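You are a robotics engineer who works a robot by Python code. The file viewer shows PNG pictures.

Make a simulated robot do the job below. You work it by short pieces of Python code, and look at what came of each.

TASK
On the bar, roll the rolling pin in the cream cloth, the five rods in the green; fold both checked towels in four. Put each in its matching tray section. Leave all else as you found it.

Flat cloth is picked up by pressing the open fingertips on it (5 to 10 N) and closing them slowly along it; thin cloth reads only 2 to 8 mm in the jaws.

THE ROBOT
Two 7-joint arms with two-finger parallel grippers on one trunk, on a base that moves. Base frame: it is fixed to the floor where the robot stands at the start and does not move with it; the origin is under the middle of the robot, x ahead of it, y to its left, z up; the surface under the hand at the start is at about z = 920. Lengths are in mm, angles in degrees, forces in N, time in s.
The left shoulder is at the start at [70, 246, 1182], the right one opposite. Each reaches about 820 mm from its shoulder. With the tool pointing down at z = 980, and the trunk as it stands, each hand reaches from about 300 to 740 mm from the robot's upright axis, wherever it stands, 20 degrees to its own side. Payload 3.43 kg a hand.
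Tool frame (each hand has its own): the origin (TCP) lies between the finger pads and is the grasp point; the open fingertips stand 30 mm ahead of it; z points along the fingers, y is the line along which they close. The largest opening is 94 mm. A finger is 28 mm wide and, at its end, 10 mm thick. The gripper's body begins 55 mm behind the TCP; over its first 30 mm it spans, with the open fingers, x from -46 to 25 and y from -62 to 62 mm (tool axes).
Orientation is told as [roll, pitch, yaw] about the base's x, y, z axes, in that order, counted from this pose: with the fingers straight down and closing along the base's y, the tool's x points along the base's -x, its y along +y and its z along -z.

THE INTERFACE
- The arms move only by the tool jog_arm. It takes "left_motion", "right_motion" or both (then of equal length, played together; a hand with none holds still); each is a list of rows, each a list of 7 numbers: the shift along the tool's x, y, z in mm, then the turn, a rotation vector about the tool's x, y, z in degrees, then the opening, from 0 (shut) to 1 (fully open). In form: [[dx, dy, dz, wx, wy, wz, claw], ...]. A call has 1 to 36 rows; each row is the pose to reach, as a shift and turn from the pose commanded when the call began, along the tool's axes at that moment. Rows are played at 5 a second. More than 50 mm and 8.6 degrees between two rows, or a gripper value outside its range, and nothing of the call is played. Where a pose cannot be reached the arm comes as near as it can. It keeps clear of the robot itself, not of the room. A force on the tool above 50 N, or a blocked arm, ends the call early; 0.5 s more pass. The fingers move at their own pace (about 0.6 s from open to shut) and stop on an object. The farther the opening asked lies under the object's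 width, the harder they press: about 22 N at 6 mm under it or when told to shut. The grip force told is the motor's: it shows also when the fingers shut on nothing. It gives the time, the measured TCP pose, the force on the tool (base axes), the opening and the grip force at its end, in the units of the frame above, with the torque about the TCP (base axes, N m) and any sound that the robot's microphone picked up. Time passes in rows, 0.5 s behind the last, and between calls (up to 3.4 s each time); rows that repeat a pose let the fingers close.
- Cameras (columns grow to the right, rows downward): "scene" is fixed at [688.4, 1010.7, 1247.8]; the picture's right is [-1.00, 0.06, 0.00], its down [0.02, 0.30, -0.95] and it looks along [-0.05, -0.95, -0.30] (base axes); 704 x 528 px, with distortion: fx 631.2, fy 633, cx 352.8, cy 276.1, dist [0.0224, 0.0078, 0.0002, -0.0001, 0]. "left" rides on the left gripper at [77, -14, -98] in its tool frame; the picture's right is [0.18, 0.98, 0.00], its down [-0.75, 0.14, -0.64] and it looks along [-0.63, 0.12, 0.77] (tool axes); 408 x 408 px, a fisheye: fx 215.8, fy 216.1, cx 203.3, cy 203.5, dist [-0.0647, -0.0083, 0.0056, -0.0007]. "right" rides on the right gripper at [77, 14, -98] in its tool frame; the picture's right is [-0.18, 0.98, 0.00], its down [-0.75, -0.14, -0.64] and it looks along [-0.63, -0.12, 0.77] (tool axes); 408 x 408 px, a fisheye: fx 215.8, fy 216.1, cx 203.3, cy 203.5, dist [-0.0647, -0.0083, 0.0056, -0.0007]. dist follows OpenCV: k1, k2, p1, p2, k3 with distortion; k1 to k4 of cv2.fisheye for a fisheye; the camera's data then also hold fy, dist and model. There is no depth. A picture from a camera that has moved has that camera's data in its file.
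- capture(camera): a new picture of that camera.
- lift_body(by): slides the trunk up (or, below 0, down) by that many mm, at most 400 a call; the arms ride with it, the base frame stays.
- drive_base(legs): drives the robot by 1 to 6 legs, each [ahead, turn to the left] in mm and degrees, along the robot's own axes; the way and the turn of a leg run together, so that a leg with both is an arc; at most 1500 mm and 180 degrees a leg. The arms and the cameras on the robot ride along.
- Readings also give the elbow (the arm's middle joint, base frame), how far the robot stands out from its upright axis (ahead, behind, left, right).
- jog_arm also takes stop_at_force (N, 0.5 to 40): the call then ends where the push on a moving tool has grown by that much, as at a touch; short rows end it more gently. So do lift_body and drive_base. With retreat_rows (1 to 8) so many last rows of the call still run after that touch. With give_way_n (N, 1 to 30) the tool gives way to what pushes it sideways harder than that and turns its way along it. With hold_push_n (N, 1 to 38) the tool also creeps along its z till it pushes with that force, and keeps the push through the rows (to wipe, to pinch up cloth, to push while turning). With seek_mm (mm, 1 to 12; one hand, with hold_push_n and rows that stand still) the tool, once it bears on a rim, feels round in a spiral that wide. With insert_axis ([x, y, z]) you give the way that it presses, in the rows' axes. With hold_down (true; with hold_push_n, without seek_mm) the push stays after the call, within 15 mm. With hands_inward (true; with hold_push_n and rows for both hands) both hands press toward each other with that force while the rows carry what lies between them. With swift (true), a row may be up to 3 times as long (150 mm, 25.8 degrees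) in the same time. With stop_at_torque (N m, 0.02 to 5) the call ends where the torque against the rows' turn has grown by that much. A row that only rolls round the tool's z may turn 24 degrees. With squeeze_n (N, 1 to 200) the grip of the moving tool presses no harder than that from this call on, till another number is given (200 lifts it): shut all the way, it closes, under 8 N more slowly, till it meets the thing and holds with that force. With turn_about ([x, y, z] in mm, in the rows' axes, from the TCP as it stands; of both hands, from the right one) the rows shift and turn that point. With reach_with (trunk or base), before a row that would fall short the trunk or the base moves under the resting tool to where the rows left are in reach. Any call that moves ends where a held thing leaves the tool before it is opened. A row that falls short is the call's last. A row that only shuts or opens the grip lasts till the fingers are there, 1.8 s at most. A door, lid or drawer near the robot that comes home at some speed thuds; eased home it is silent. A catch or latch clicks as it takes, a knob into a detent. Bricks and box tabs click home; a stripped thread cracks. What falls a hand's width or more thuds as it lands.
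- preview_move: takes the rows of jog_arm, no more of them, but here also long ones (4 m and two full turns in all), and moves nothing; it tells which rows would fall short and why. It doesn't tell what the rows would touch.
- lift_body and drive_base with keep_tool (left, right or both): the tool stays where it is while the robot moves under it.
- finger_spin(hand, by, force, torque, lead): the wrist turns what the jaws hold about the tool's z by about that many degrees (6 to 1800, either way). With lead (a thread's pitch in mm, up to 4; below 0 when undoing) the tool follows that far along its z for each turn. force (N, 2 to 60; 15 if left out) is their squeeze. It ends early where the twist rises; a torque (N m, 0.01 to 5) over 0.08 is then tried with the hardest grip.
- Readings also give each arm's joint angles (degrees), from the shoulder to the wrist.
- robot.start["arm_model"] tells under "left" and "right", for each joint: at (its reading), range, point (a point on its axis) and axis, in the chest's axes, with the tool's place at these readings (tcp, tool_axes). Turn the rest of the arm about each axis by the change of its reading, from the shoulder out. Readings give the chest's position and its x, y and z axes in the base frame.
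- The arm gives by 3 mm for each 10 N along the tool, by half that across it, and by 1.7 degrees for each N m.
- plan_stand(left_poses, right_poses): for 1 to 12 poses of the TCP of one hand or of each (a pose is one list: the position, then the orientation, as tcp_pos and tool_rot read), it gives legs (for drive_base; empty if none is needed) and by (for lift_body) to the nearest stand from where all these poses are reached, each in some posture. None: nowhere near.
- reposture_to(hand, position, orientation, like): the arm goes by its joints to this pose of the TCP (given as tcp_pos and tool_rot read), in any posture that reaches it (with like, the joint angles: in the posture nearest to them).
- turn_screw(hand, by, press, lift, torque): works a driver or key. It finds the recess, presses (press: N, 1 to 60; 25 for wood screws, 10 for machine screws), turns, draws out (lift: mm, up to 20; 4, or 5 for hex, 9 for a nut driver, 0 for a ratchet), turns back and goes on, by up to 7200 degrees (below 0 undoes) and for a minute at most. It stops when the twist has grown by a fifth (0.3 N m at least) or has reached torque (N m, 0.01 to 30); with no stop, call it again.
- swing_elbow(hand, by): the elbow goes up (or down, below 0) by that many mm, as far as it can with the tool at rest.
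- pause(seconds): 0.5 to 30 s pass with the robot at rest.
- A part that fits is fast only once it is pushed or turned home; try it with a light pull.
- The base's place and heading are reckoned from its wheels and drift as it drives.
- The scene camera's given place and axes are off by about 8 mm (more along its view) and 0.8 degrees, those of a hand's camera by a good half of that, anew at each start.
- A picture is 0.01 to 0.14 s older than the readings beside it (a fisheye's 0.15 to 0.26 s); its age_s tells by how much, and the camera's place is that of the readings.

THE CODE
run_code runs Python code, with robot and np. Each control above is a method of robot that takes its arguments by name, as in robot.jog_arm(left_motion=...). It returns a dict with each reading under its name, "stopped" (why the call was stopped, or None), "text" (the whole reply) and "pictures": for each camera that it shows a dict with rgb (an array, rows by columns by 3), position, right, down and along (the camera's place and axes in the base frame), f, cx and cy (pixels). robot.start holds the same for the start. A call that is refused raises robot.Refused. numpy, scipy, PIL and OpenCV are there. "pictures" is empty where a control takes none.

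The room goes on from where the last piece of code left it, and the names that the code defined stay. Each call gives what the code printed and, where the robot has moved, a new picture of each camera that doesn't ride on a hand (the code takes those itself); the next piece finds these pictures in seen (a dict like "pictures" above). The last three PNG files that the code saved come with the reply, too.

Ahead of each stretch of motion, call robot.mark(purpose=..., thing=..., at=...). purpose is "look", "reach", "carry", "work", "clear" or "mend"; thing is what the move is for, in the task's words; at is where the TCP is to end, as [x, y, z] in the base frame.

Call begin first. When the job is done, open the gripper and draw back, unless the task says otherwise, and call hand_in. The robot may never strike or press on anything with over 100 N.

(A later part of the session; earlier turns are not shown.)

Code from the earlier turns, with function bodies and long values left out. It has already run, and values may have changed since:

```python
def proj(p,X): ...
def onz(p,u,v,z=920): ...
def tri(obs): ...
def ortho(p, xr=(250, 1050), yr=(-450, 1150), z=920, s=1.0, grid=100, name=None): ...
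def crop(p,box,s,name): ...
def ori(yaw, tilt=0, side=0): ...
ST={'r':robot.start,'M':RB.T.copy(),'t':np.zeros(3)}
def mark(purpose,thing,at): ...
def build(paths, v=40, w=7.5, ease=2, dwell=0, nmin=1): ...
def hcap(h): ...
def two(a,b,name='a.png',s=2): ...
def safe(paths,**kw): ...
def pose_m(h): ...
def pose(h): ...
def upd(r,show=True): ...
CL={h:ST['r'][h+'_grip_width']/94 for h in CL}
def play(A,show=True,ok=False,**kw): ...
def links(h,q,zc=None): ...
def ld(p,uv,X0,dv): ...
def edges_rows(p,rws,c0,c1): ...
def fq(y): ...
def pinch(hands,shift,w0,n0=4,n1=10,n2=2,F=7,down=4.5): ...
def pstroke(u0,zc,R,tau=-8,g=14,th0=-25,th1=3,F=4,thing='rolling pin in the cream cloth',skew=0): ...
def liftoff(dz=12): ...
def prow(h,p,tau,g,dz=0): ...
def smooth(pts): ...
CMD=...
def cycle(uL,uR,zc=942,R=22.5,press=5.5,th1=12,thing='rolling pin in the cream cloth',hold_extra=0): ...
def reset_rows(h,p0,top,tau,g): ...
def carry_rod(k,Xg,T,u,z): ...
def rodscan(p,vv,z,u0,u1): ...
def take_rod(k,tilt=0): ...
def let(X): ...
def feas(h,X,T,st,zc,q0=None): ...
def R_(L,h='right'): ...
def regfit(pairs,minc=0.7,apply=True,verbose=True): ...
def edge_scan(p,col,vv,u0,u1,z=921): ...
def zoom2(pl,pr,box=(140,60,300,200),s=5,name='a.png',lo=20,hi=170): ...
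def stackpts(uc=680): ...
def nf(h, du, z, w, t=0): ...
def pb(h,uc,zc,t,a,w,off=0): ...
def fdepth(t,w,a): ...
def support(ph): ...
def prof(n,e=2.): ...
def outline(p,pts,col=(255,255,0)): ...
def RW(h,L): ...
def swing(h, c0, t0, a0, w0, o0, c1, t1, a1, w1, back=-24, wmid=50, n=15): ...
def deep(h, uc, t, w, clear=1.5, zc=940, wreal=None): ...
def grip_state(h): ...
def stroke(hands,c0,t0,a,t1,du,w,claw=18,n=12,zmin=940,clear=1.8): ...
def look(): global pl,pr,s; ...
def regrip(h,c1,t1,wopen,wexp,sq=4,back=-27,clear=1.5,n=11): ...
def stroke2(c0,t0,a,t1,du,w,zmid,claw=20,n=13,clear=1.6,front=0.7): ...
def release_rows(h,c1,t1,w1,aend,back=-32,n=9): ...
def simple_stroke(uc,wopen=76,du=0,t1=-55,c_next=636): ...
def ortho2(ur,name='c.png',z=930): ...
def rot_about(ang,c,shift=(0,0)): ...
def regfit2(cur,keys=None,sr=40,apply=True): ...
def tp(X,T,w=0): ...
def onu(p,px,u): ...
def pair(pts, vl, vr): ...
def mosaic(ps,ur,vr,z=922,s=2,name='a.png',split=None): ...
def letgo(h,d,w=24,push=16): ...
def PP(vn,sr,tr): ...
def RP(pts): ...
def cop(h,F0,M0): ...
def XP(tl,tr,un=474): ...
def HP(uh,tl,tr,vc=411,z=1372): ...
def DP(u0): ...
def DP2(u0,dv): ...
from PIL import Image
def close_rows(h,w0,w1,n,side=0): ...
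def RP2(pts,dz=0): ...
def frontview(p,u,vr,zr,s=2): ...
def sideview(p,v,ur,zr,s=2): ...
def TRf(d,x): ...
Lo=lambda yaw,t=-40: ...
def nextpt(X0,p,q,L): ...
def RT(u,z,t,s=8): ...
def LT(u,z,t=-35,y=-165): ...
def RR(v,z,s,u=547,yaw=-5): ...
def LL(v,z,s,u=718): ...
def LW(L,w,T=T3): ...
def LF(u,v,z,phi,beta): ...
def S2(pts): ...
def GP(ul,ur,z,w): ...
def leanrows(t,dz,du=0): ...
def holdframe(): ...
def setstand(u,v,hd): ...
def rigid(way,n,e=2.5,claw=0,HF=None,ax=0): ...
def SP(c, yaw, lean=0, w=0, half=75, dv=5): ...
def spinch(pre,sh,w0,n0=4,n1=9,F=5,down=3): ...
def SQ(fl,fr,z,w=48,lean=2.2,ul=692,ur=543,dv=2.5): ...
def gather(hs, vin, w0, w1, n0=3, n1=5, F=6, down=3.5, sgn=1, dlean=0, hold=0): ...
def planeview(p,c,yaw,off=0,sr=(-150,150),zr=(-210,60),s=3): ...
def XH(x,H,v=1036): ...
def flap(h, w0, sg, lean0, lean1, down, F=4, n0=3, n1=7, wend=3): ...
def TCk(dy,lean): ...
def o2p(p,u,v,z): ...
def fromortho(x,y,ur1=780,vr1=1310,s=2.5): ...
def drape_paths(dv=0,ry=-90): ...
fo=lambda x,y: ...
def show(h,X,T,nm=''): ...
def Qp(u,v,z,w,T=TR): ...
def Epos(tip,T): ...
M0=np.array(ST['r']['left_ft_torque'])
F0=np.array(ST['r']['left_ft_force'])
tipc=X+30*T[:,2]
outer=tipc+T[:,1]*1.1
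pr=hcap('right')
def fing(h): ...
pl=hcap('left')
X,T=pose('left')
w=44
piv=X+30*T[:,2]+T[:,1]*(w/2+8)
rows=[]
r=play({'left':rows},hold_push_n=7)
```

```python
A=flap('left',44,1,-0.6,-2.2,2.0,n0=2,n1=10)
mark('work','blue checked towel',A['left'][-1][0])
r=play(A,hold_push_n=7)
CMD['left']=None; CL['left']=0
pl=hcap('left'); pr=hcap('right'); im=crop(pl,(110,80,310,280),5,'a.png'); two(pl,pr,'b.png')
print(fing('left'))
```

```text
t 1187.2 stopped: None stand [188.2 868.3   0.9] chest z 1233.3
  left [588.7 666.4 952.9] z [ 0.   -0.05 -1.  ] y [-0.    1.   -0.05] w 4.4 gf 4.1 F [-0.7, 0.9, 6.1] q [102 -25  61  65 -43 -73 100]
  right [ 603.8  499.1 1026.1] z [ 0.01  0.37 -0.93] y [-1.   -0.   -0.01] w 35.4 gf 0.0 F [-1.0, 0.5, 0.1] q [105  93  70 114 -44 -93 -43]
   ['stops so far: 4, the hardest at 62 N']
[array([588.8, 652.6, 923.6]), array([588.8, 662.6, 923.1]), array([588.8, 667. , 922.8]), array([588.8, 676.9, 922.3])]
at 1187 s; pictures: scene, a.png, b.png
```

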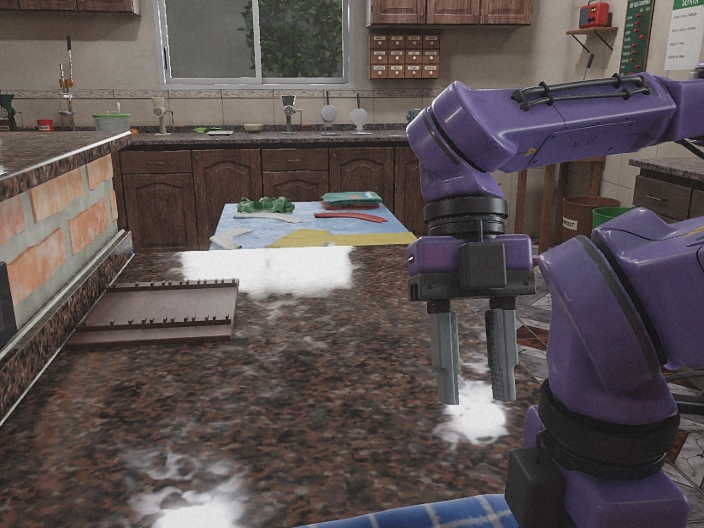

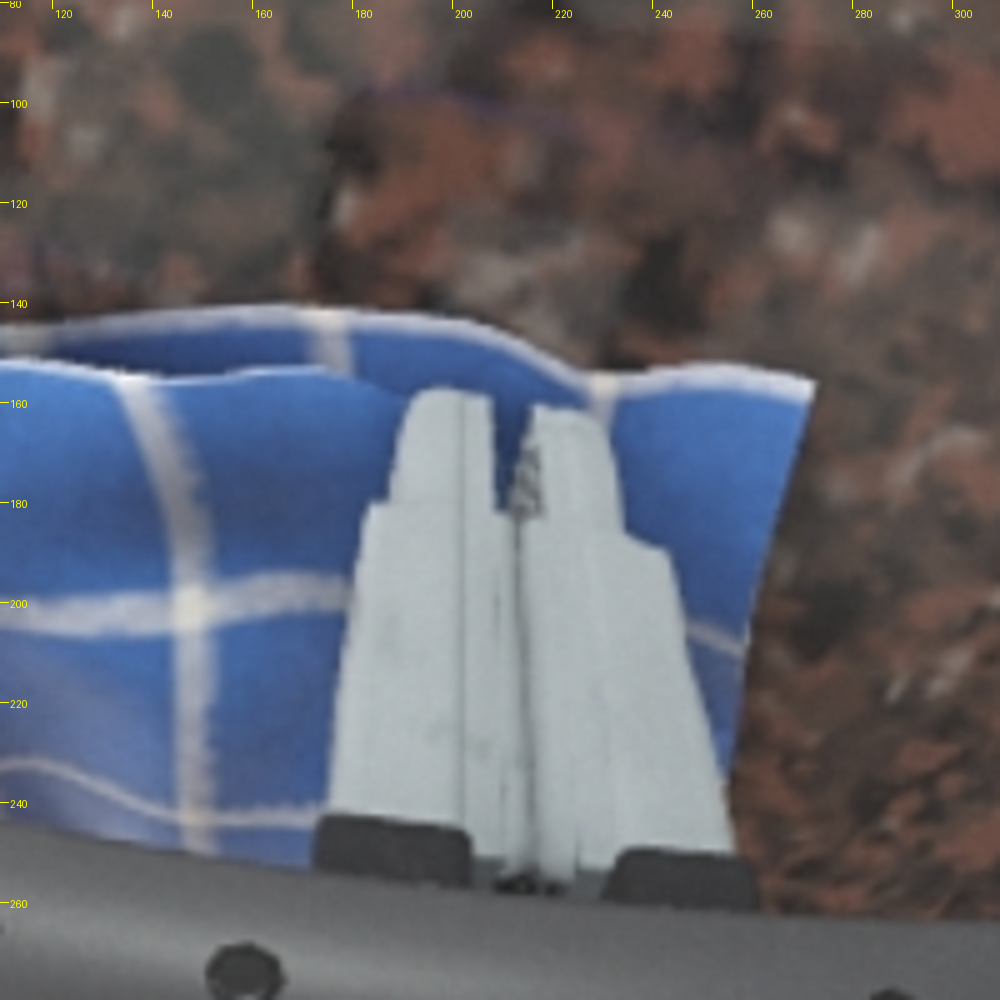

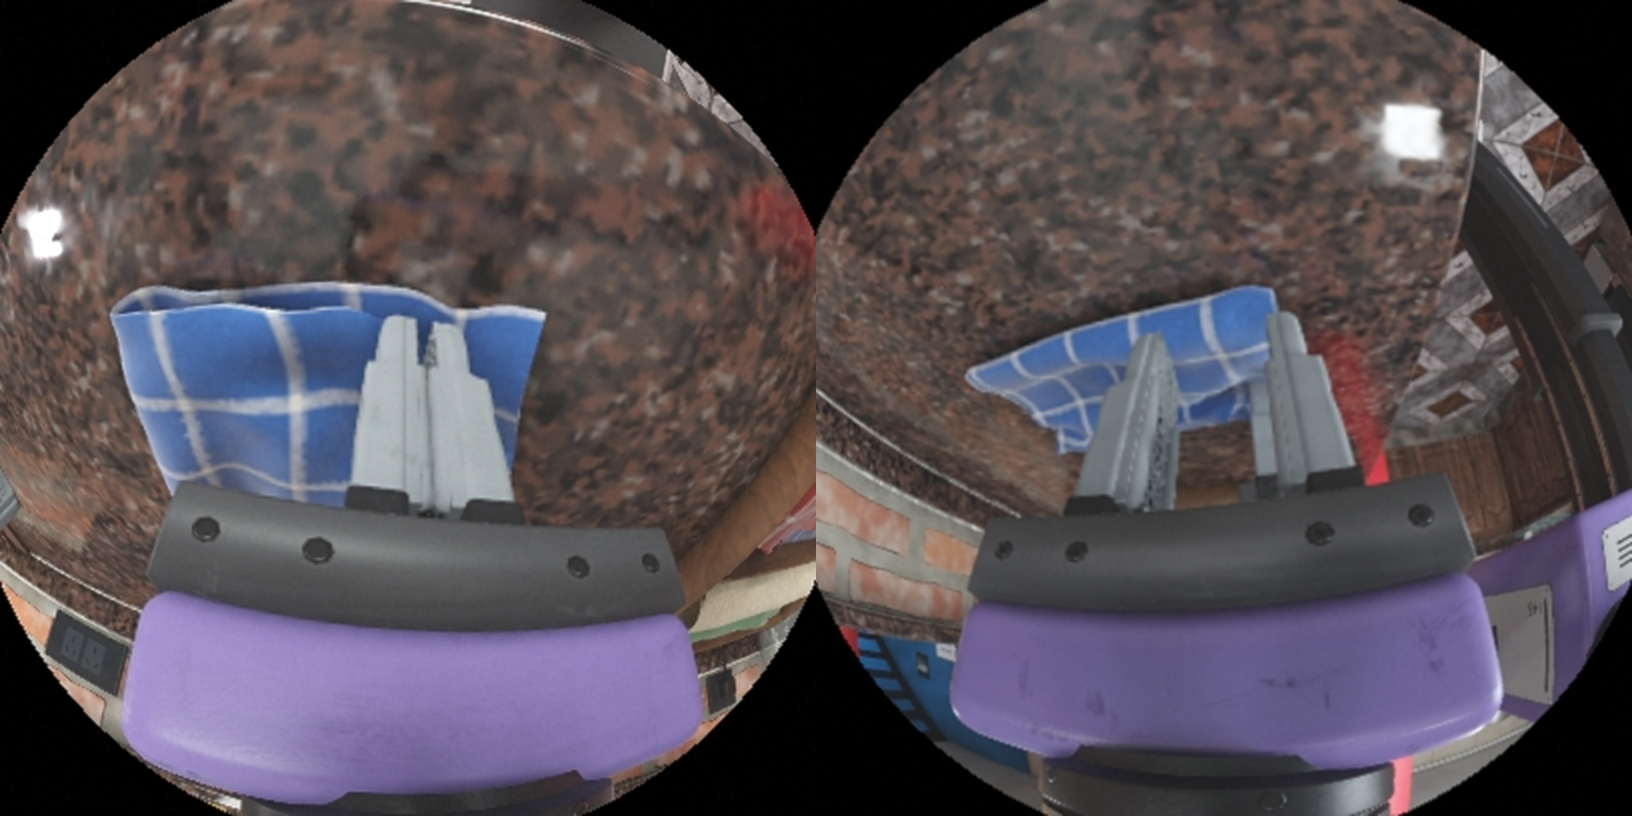

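```python
mark('carry','blue checked towel',tp((588,667,950),ori(0,0,-8))[0])
r=safe({'left':[tp((588.8,665,926),ori(0,0,-3),0),tp((588,667,950),ori(0,0,-8),0)]},v=[2,10],ease=1,dwell=1)
assert r
pl=hcap('left'); pr=hcap('right'); im=crop(pl,(50,80,310,280),4.5,'a.png'); two(pl,pr,'b.png')
```

```text
t 1188.5 stopped: None stand [188.2 868.3   0.9] chest z 1232.3
  left [587.5 670.5 976.8] z [-0.   -0.14 -0.99] y [-0.    0.99 -0.14] w 2.2 gf 21.8 F [0.0, -0.9, -0.6] q [100 -17  69  72 -51 -74 104]
  right [ 604.1  498.8 1025.9] z [ 0.    0.37 -0.93] y [-1.  0. -0.] w 35.4 gf 0.1 F [-1.0, 0.2, -0.4] q [105  93  70 114 -44 -94 -43]
   ['stops so far: 4, the hardest at 62 N']
Traceback (most recent call last):
  File "code479", line 5, in <module>
    pl=hcap('left'); pr=hcap('right'); im=crop(pl,(50,80,310,280),4.5,'a.png'); two(pl,pr,'b.png')
                                          ~~~~^^^^^^^^^^^^^^^^^^^^^^^^^^^^^^^^
  File "code3", line 3, in crop
    im=Image.fromarray(p['rgb']).crop(box); im=im.resize((im.width*s,im.height*s),Image.BICUBIC)
                                               ~~~~~~~~~^^^^^^^^^^^^^^^^^^^^^^^^^^^^^^^^^^^^^^^^
TypeError: 'float' object cannot be interpreted as an integer
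at 1188 s; pictures: scene
```

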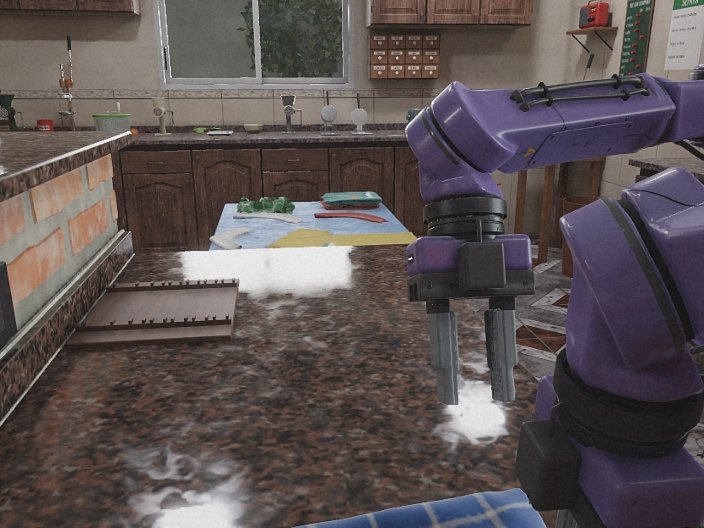

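```python
im=crop(pl,(50,80,310,280),5,'a.png'); two(pl,pr,'b.png')
```

```text
at 1188 s; pictures: a.png, b.png
```

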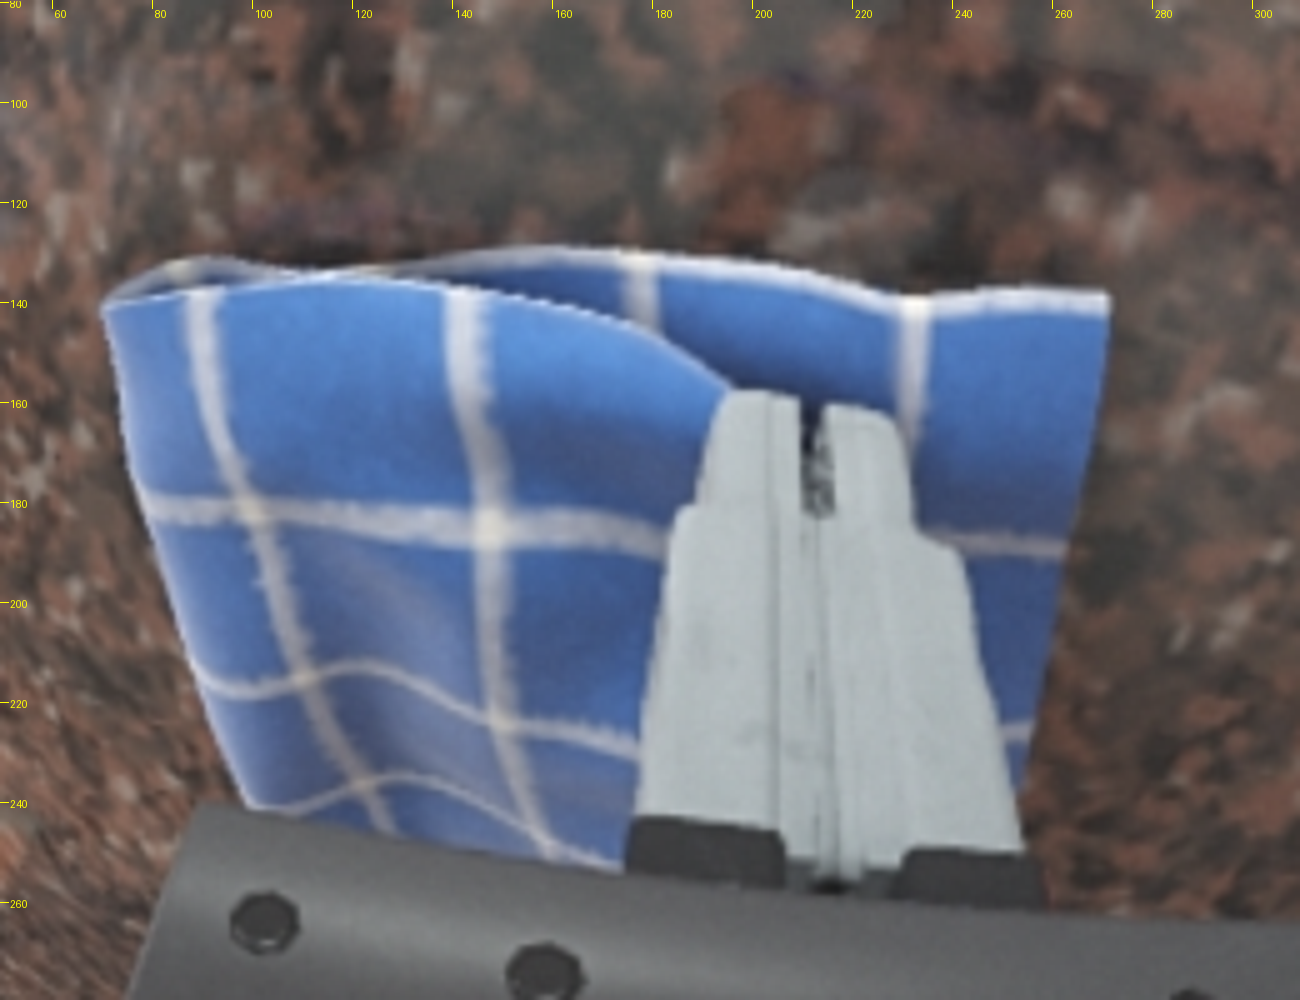

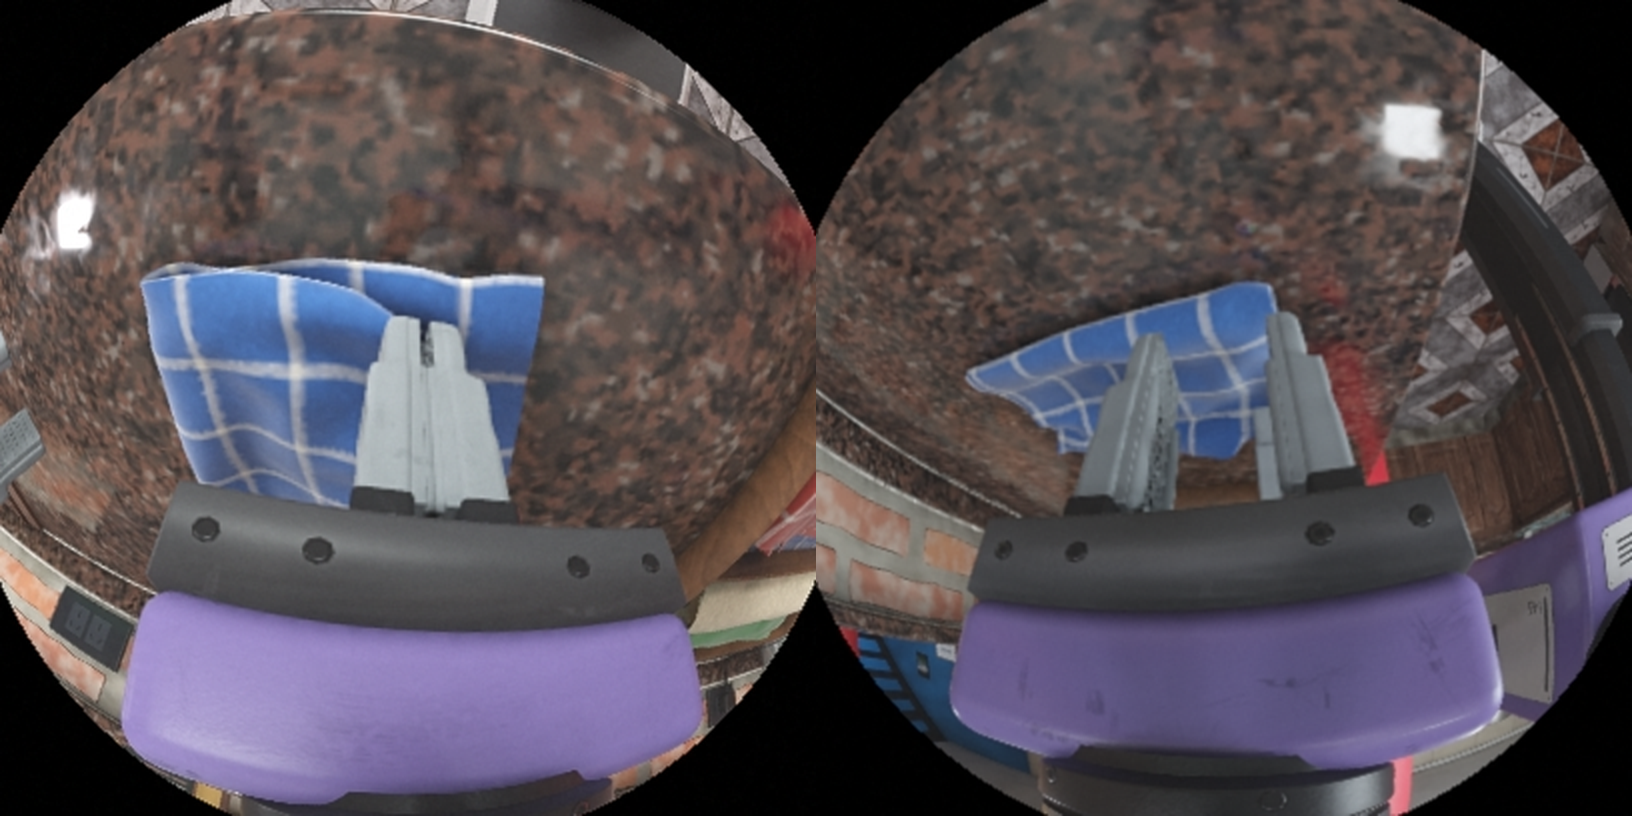

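```python
crop(pr,(60,130,260,250),6,'a.png')
for z in (923,935,947): print(z,onz(pl,271.5,138,z).round(1),onz(pl,232.5,139,z).round(1),onz(pl,262.5,189,z).round(1), onz(pl,147.5,185,z).round(1))
ortho(pl,(520,760),(520,780),z=925,s=4,grid=50,name='b.png')
```

```text
923 [555.7 707.7 923. ] [565.4 679.5 923. ] [601.9 716.2 923. ] [626.1 616.8 923. ]
935 [552.  704.4 935. ] [560.9 678.4 935. ] [594.5 712.2 935. ] [616.9 620.6 935. ]
947 [548.3 701.1 947. ] [556.5 677.3 947. ] [587.2 708.3 947. ] [607.6 624.5 947. ]
at 1188 s; pictures: a.png, b.png
```

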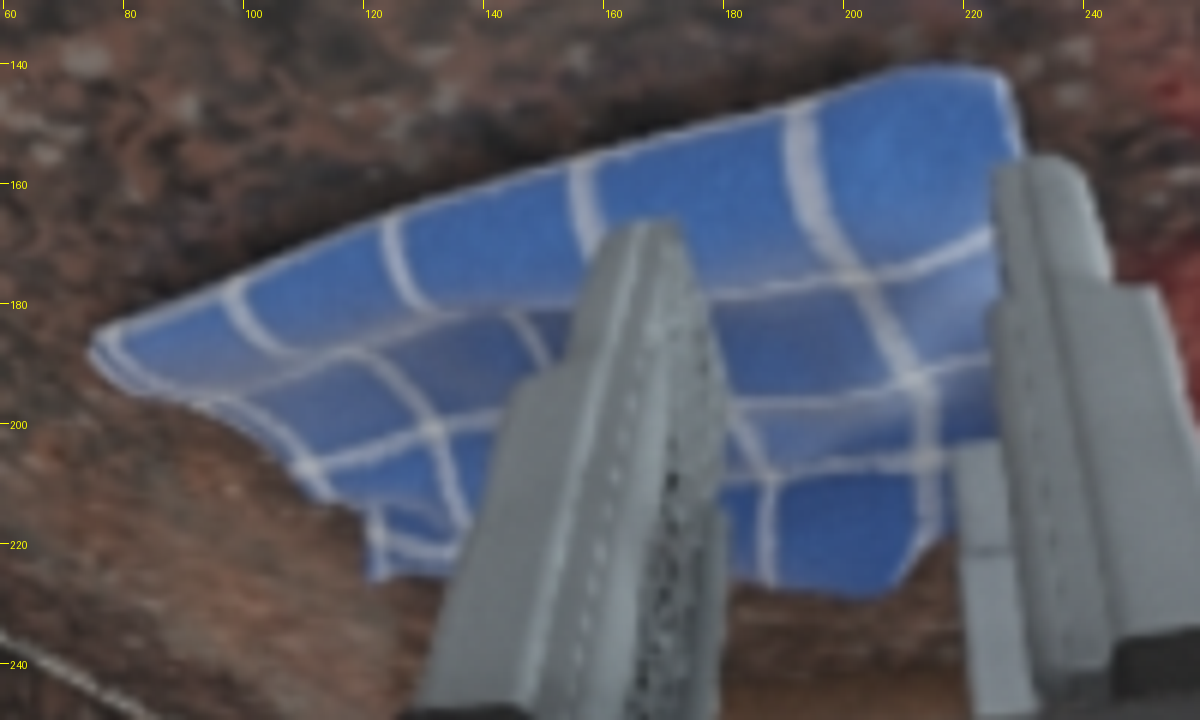

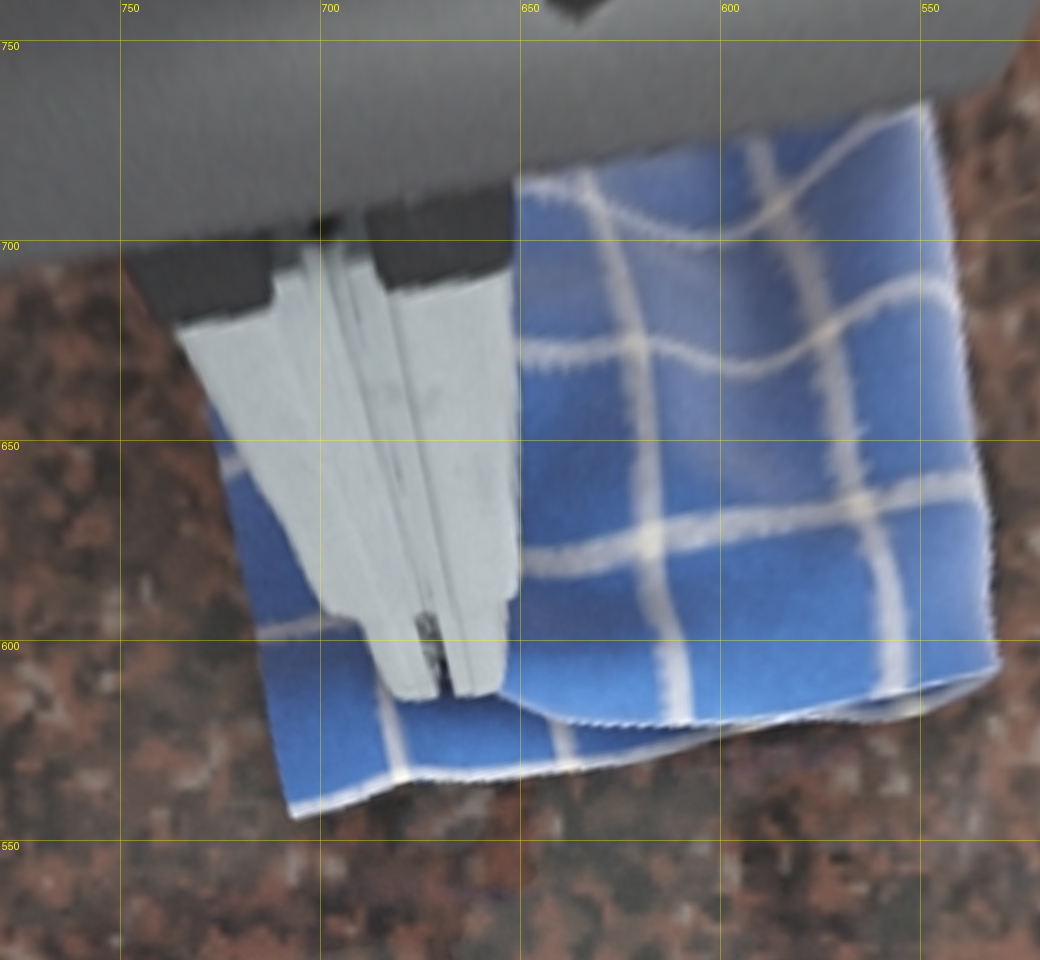

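```python
mark('mend','blue checked towel',tp((590,690,985),ori(0,0,-8))[0])
r=safe({'left':[tp((588,670,960),ori(0,0,-8),25),tp((600,690,985),ori(0,0,-8),70)]},v=[8,16],ease=1)
assert r
pl=hcap('left'); pr=hcap('right'); im=crop(pl,(50,80,310,280),5,'a.png'); ortho(pl,(520,820),(520,780),z=925,s=4,grid=50,name='b.png'); crop(pr,(60,130,260,250),6,'c.png')
```

```text
t 1189.8 stopped: None stand [188.2 868.3   0.9] chest z 1233.5
  left [ 600.6  695.1 1014.5] z [-0.   -0.14 -0.99] y [-0.    0.99 -0.14] w 70.2 gf 0.0 F [0.3, -1.7, -0.2] q [104 -11  72  77 -48 -77 103]
  right [ 604.4  499.2 1025.9] z [ 0.    0.37 -0.93] y [-1.  0. -0.] w 35.4 gf 0.1 F [-0.8, -0.1, -0.1] q [105  93  70 114 -44 -93 -43]
   ['stops so far: 4, the hardest at 62 N']
at 1190 s; pictures: scene, a.png, b.png, c.png
```

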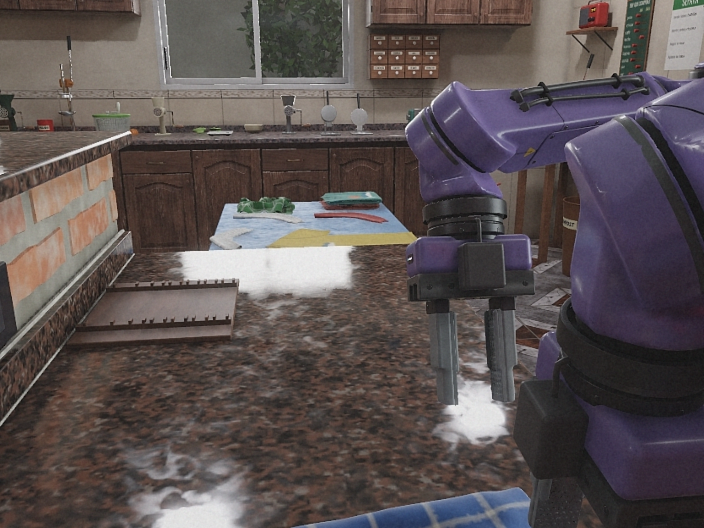

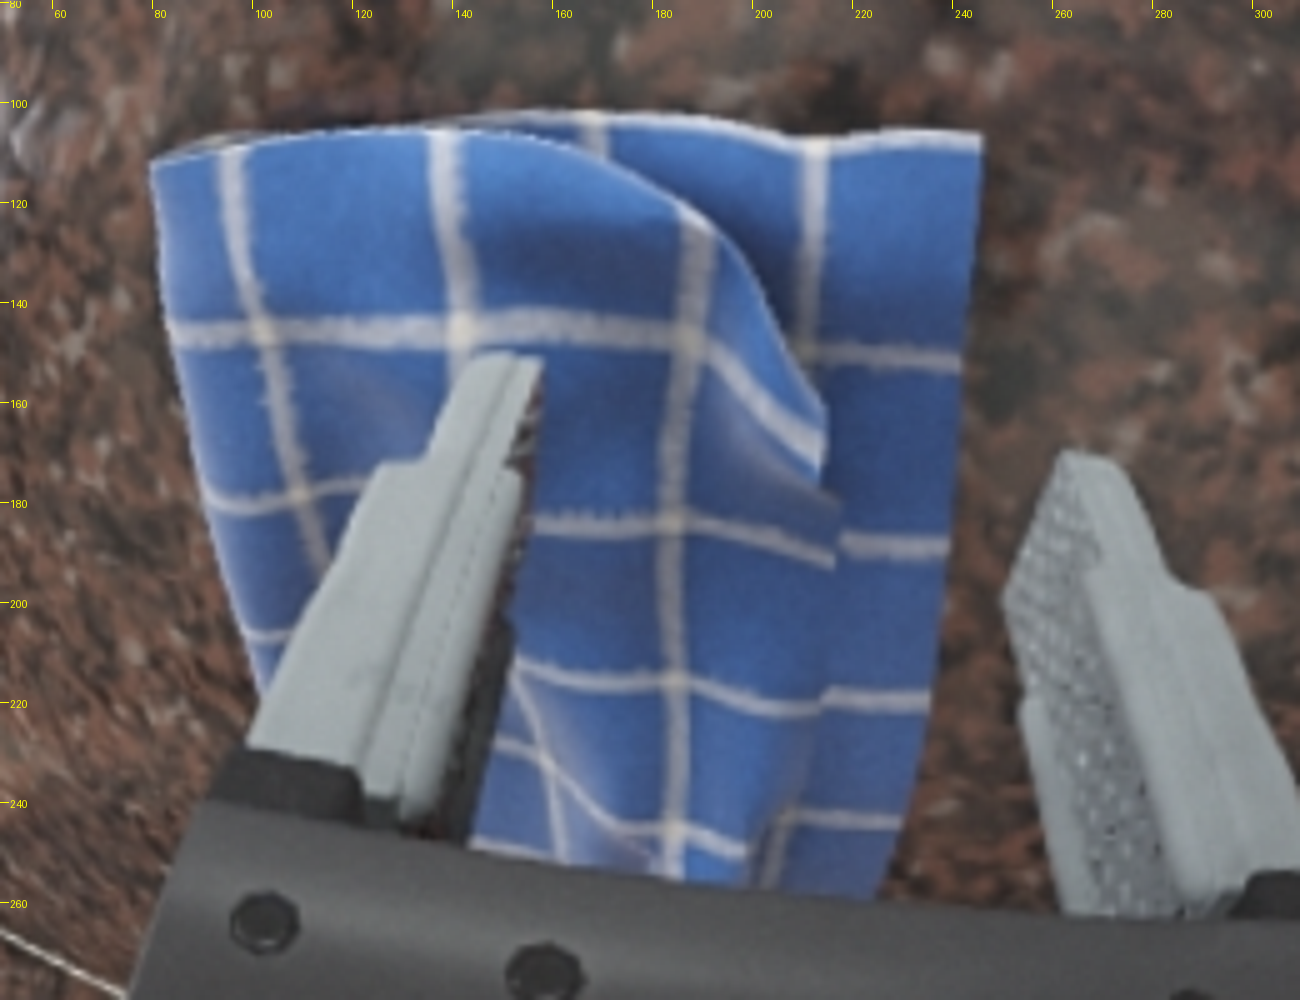

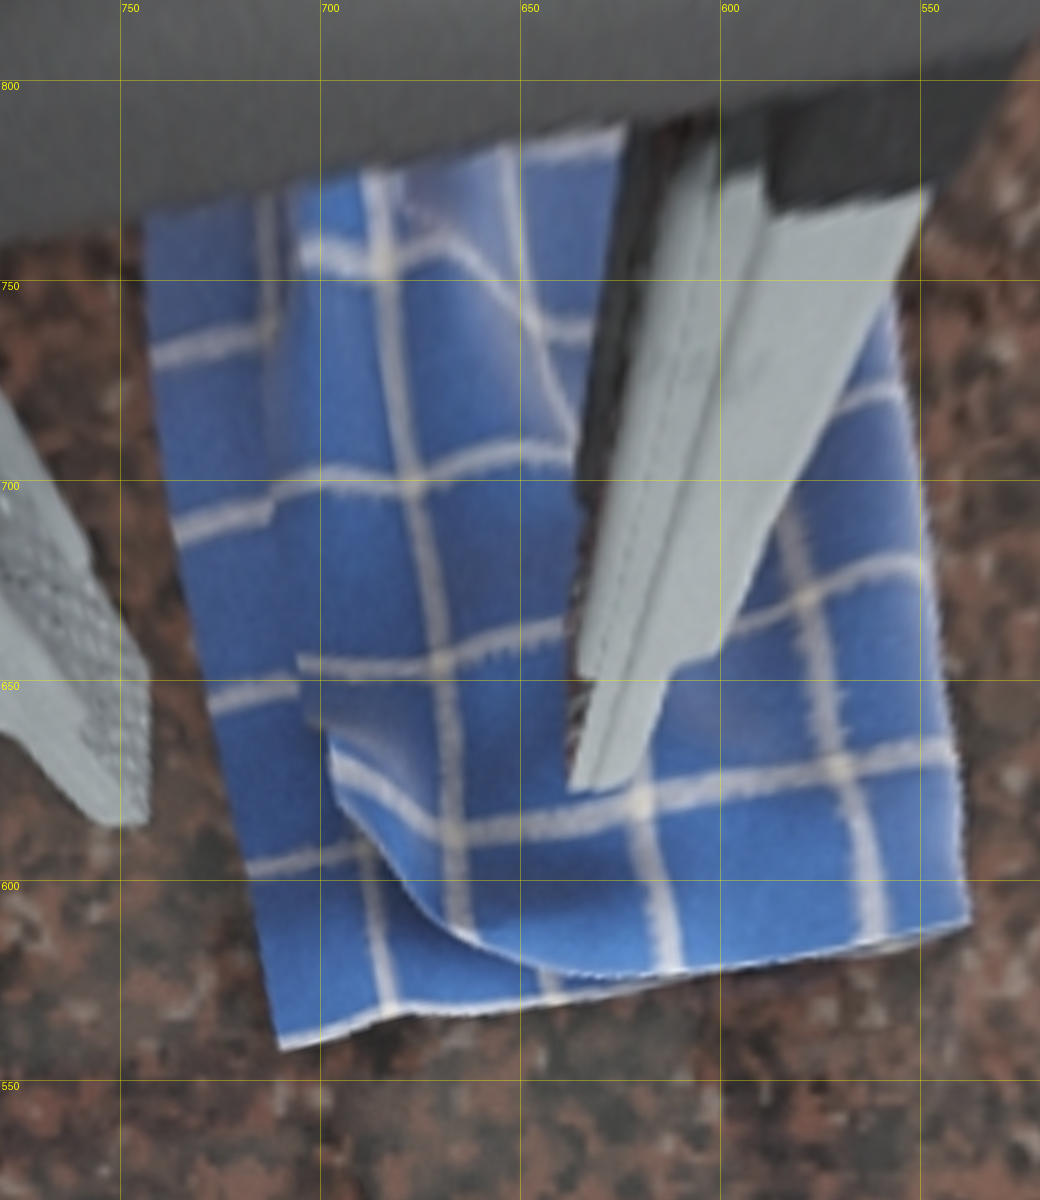

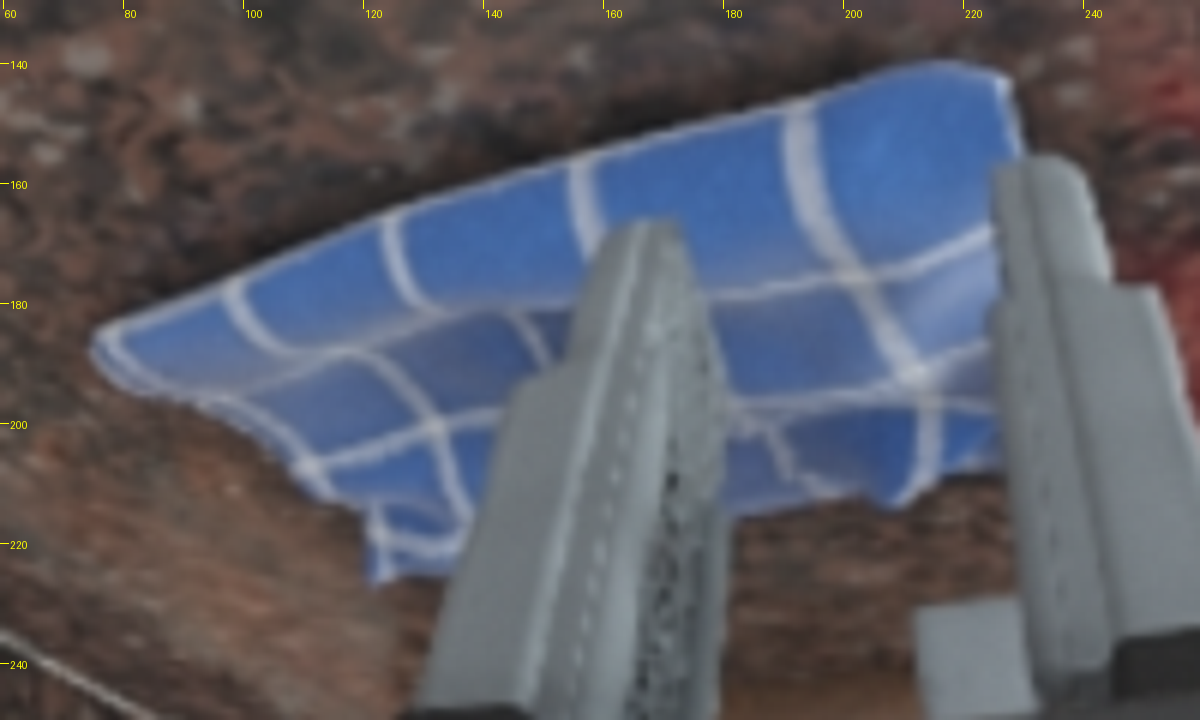

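```python
for nm,a,b in [('r1c1',(102,145.5),(203,175.5)),('r1c2',(142,144.5),(211.5,193)),('r1hem',(214,170),(209,213.5)),('spine corner',(79.5,112),(226,142)),('r2c1',(109,178.5),(164,179.5))]:
    print(nm,tri([(pl,*a),(pr,*b)]))
print('C',onz(pl,246,106,923),onz(pl,242,152.5,923),onz(pl,239,189,923),onz(pl,213,107,924))
for z in (926,932): print('spine sil',z,[onz(pr,*a,z).round(0) for a in [(215,139),(193,146),(157,155),(125,165)]])
for z in (932,938): print('diag',z,[onz(pl,*a,z).round(0) for a in [(165,110),(187,120),(200,135),(214,162),(216,192)]])
```

```text
r1c1 (array([614.56, 582.96, 944.91]), [array([ 0. , -1.7]), array([-1.3,  0.8])])
r1c2 (array([609.05, 626.42, 942.35]), [array([-0. , -0.2]), array([-0.1,  0.1])])
r1hem (array([621.98, 696.76, 937.11]), [array([-0. , -0.2]), array([-0.1,  0.1])])
spine corner (array([583.98, 545.01, 934.26]), [array([-0.1, -1.7]), array([-1.8,  0.8])])
r2c1 (array([660.57, 585.76, 938.46]), [array([-0. ,  0.2]), array([ 0.1, -0.1])])
C [557.48 710.23 923.  ] [603.47 718.99 923.  ] [645.12 728.07 923.  ] [566.06 682.29 924.  ]
spine sil 926 [array([593., 546., 926.]), array([617., 551., 926.]), array([660., 555., 926.]), array([703., 559., 926.])]
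spine sil 932 [array([593., 540., 932.]), array([616., 545., 932.]), array([657., 548., 932.]), array([699., 553., 932.])]
diag 932 [array([575., 642., 932.]), array([581., 663., 932.]), array([593., 677., 932.]), array([617., 695., 932.]), array([650., 705., 932.])]
diag 938 [array([574., 643., 938.]), array([579., 664., 938.]), array([591., 677., 938.]), array([613., 695., 938.]), array([646., 704., 938.])]
at 1190 s; pictures: none, as the robot has not moved
```

```python
TLb=ori(-80,0,-3); TRb=ori(98,0,3)
PL=np.array([602.6,693.6]); PR=np.array([620.5,565.3])
mark('reach','blue checked towel',tp((*PL,925),TLb)[0])
paths={'left':[tp((602,700,972),ori(-55,0,-5),55),tp((*PL,952),TLb,49)],'right':[tp((614,540,985),ori(95,0,10),42),tp((*PR,956),TRb,44)]}
r=safe(paths,v=[20,14],w=7.5,ease=1)
assert r
pl=hcap('left'); pr=hcap('right'); two(pl,pr,'a.png')
print(fing('left'),fing('right'))
```

```text
t 1192.8 stopped: None stand [188.2 868.3   0.9] chest z 1234.9
  left [602.8 695.3 982.2] z [ 0.   -0.05 -1.  ] y [ 0.98  0.17 -0.01] w 49.4 gf 0.1 F [0.3, -0.5, 1.3] q [ 90 -13  79  72 -59 -91  30]
  right [620.3 563.4 986. ] z [ 0.    0.06 -1.  ] y [-0.99 -0.14 -0.01] w 44.4 gf 0.0 F [-0.8, -0.1, 0.3] q [102  77  67 119 -64 -91 -28]
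   ['stops so far: 4, the hardest at 62 N']
[array([568.6, 687.6, 952.5]), array([578.5, 689.4, 952.4]), array([627.2, 697.9, 952.1]), array([637. , 699.6, 952. ])] [array([652.3, 569.5, 956.4]), array([642.4, 568.1, 956.3]), array([598.5, 562. , 955.8]), array([588.6, 560.6, 955.7])]
at 1193 s; pictures: scene, a.png
```

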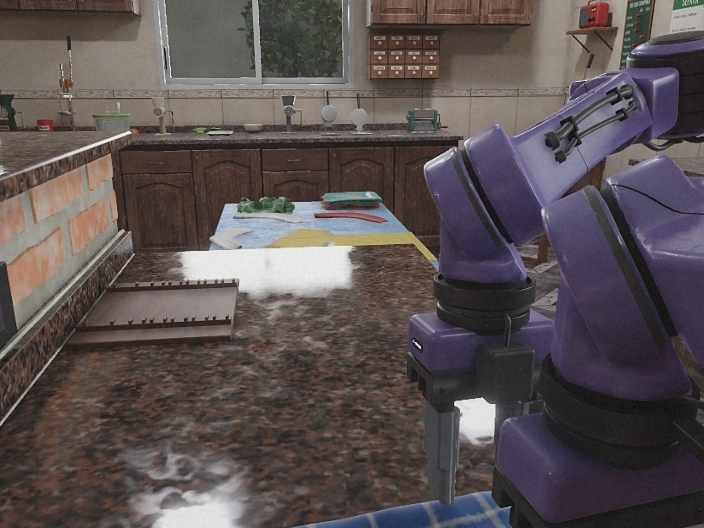

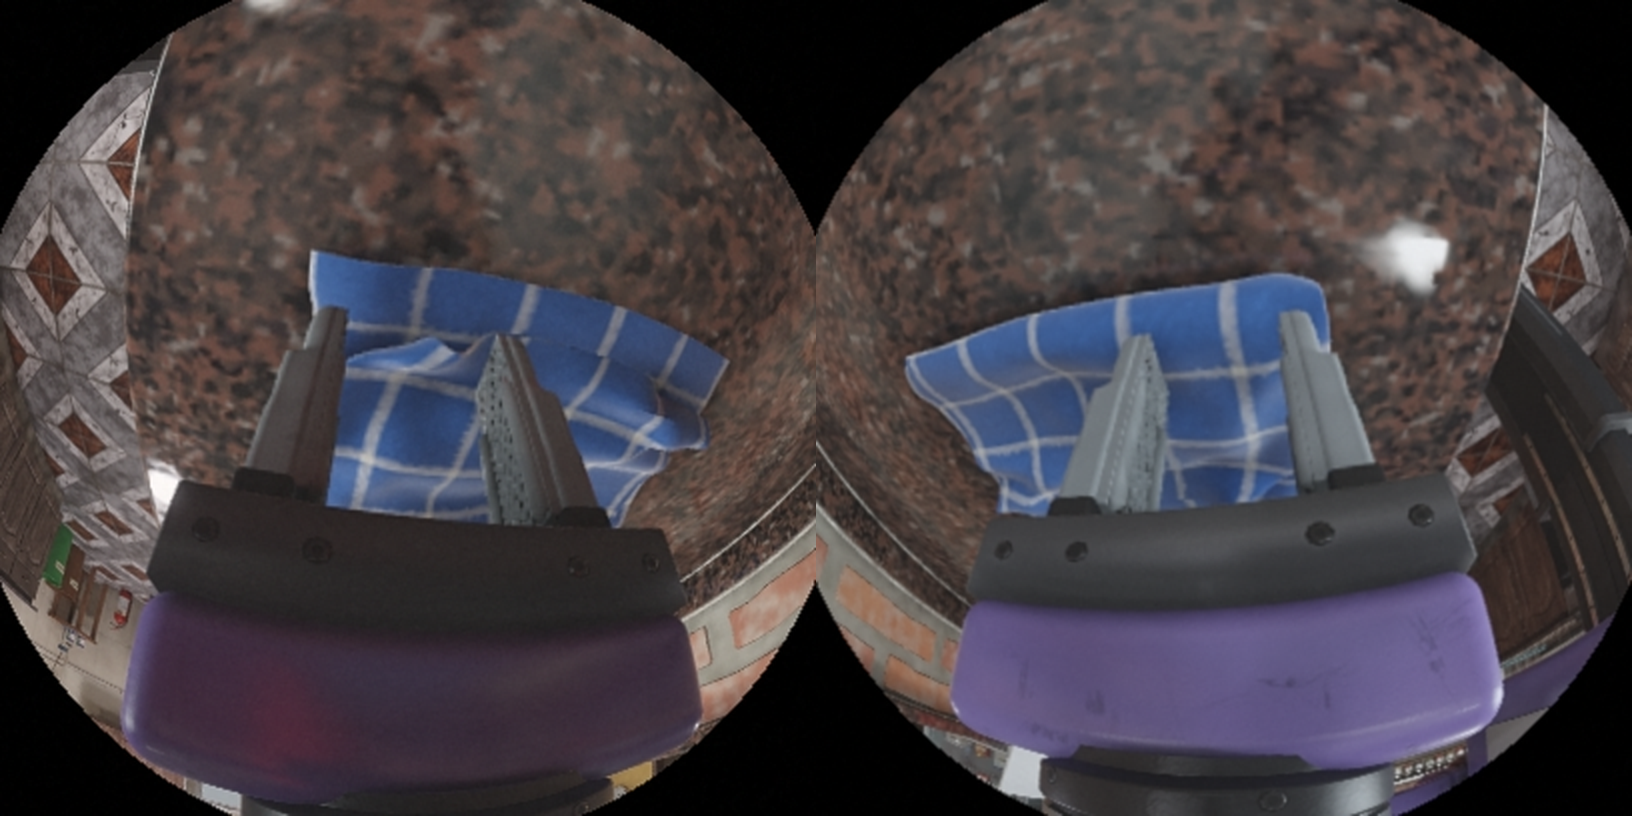

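```python
from PIL import ImageDraw
def foot(p,c,T,w,z,box,s,name):
    im=Image.fromarray(p['rgb']).crop(box); im=im.resize((im.width*s,im.height*s),Image.BICUBIC); D=ImageDraw.Draw(im)
    ex=T[:,0].copy(); ex[2]=0; ey=T[:,1].copy(); ey[2]=0
    for sg in(-1,1):
        P=[np.r_[c[:2],z]+ex*a+ey*sg*b for a,b in((-14,w/2),(14,w/2),(14,w/2+10),(-14,w/2+10),(-14,w/2))]
        q=[np.array(proj(p,x)).ravel()[:2] for x in P]
        D.line([((a[0]+.5-box[0])*s,(a[1]+.5-box[1])*s) for a in q],fill=(255,255,0),width=2)
    im.save(name)
foot(pl,PL,TLb,49,925,(130,100,380,270),5,'a.png'); foot(pr,PR,TRb,44,930,(30,100,290,270),5,'b.png')
```

```text
at 1193 s; pictures: a.png, b.png
```

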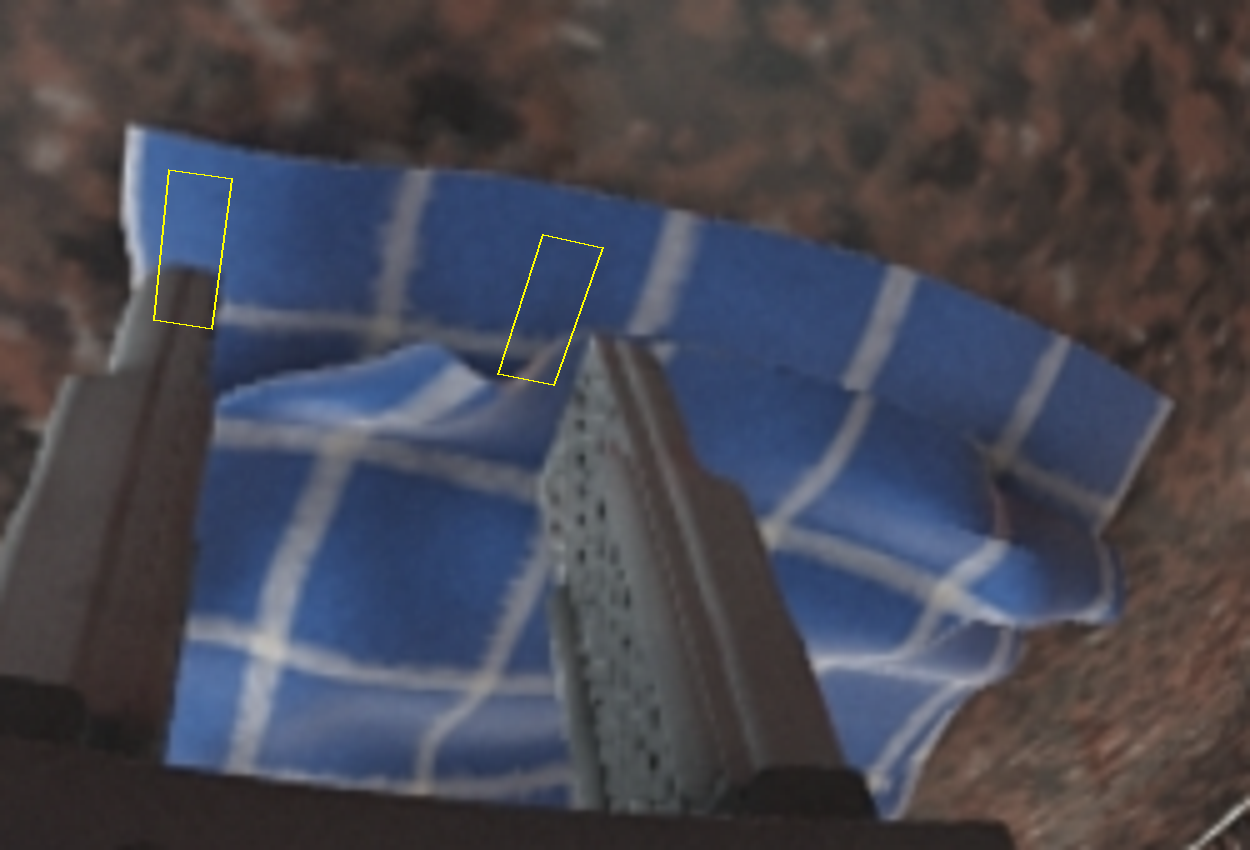

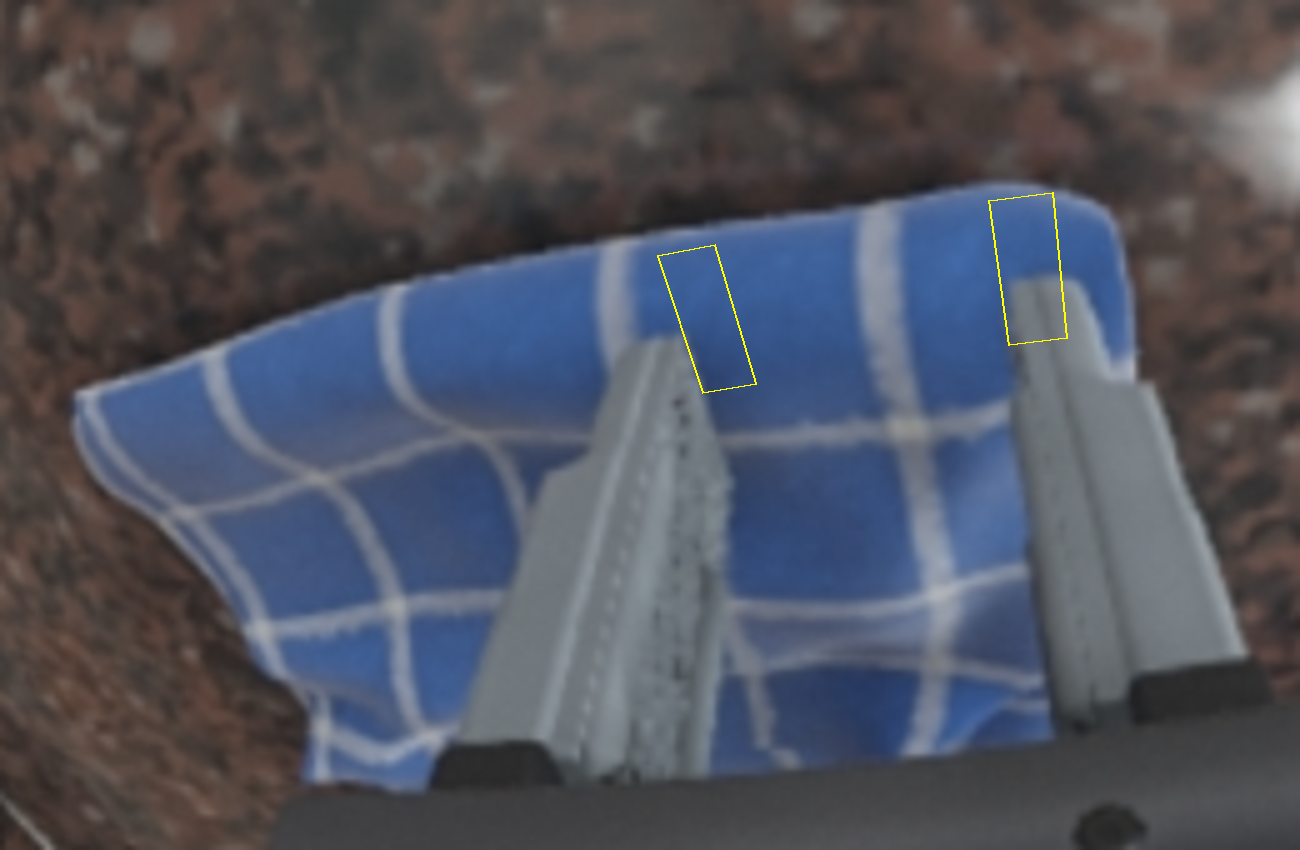

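```python
PL=np.array([603.6,687.7]); PR=np.array([619.5,568.0])
FM0={h:(np.array(ST['r'][h+'_ft_force']),np.array(ST['r'][h+'_ft_torque'])) for h in('left','right')}
A=build({'left':[tp((*PL,940),TLb,49),tp((*PL,926),TLb,49)],'right':[tp((*PR,943),TRb,44),tp((*PR,927),TRb,44)]},v=[8,6],ease=1)
r=play(A,show=False)
upd(r,False)
A={h:[(pose(h)[0]+pose(h)[1][:,2]*3.5,pose(h)[1],w/94)]*5 for h,w in(('left',49),('right',44))}
r=play(A,hold_push_n=8)
CMD['left']=None;CMD['right']=None
for h in('left','right'): print(fing(h), np.array(r[h+'_ft_force'])-FM0[h][0], np.array(r[h+'_ft_torque'])-FM0[h][1])
pl=hcap('left'); pr=hcap('right'); two(pl,pr,'a.png')
```

```text
['stops so far: 4, the hardest at 62 N']
   ['stops so far: 4, the hardest at 62 N']
t 1195.9 stopped: None stand [188.3 868.2   0.9] chest z 1234.9
  left [602.6 688.7 953.2] z [ 0.01 -0.04 -1.  ] y [ 0.98  0.17 -0.  ] w 48.2 gf 0.0 F [-0.2, -0.8, 7.2] q [ 88 -16  76  68 -61 -88  28]
  right [619.2 566.8 954.2] z [-0.01  0.04 -1.  ] y [-0.99 -0.14  0.  ] w 44.0 gf 0.0 F [0.3, -1.0, 8.4] q [ 99  74  64 118 -68 -86 -29]
   ['stops so far: 4, the hardest at 62 N']
[array([569.2, 681.4, 923.3]), array([579. , 683.1, 923.3]), array([626.5, 691.5, 923.2]), array([636.4, 693.2, 923.2])] [-0.5 -0.3  5.9] [ 0.12 -0.05  0.01]
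[array([650.6, 572.6, 924.2]), array([640.7, 571.2, 924.2]), array([597.1, 565. , 924.3]), array([587.2, 563.6, 924.3])] [ 1.1 -0.9  8.1] [-0.14  0.2   0.02]
at 1196 s; pictures: scene, a.png
```

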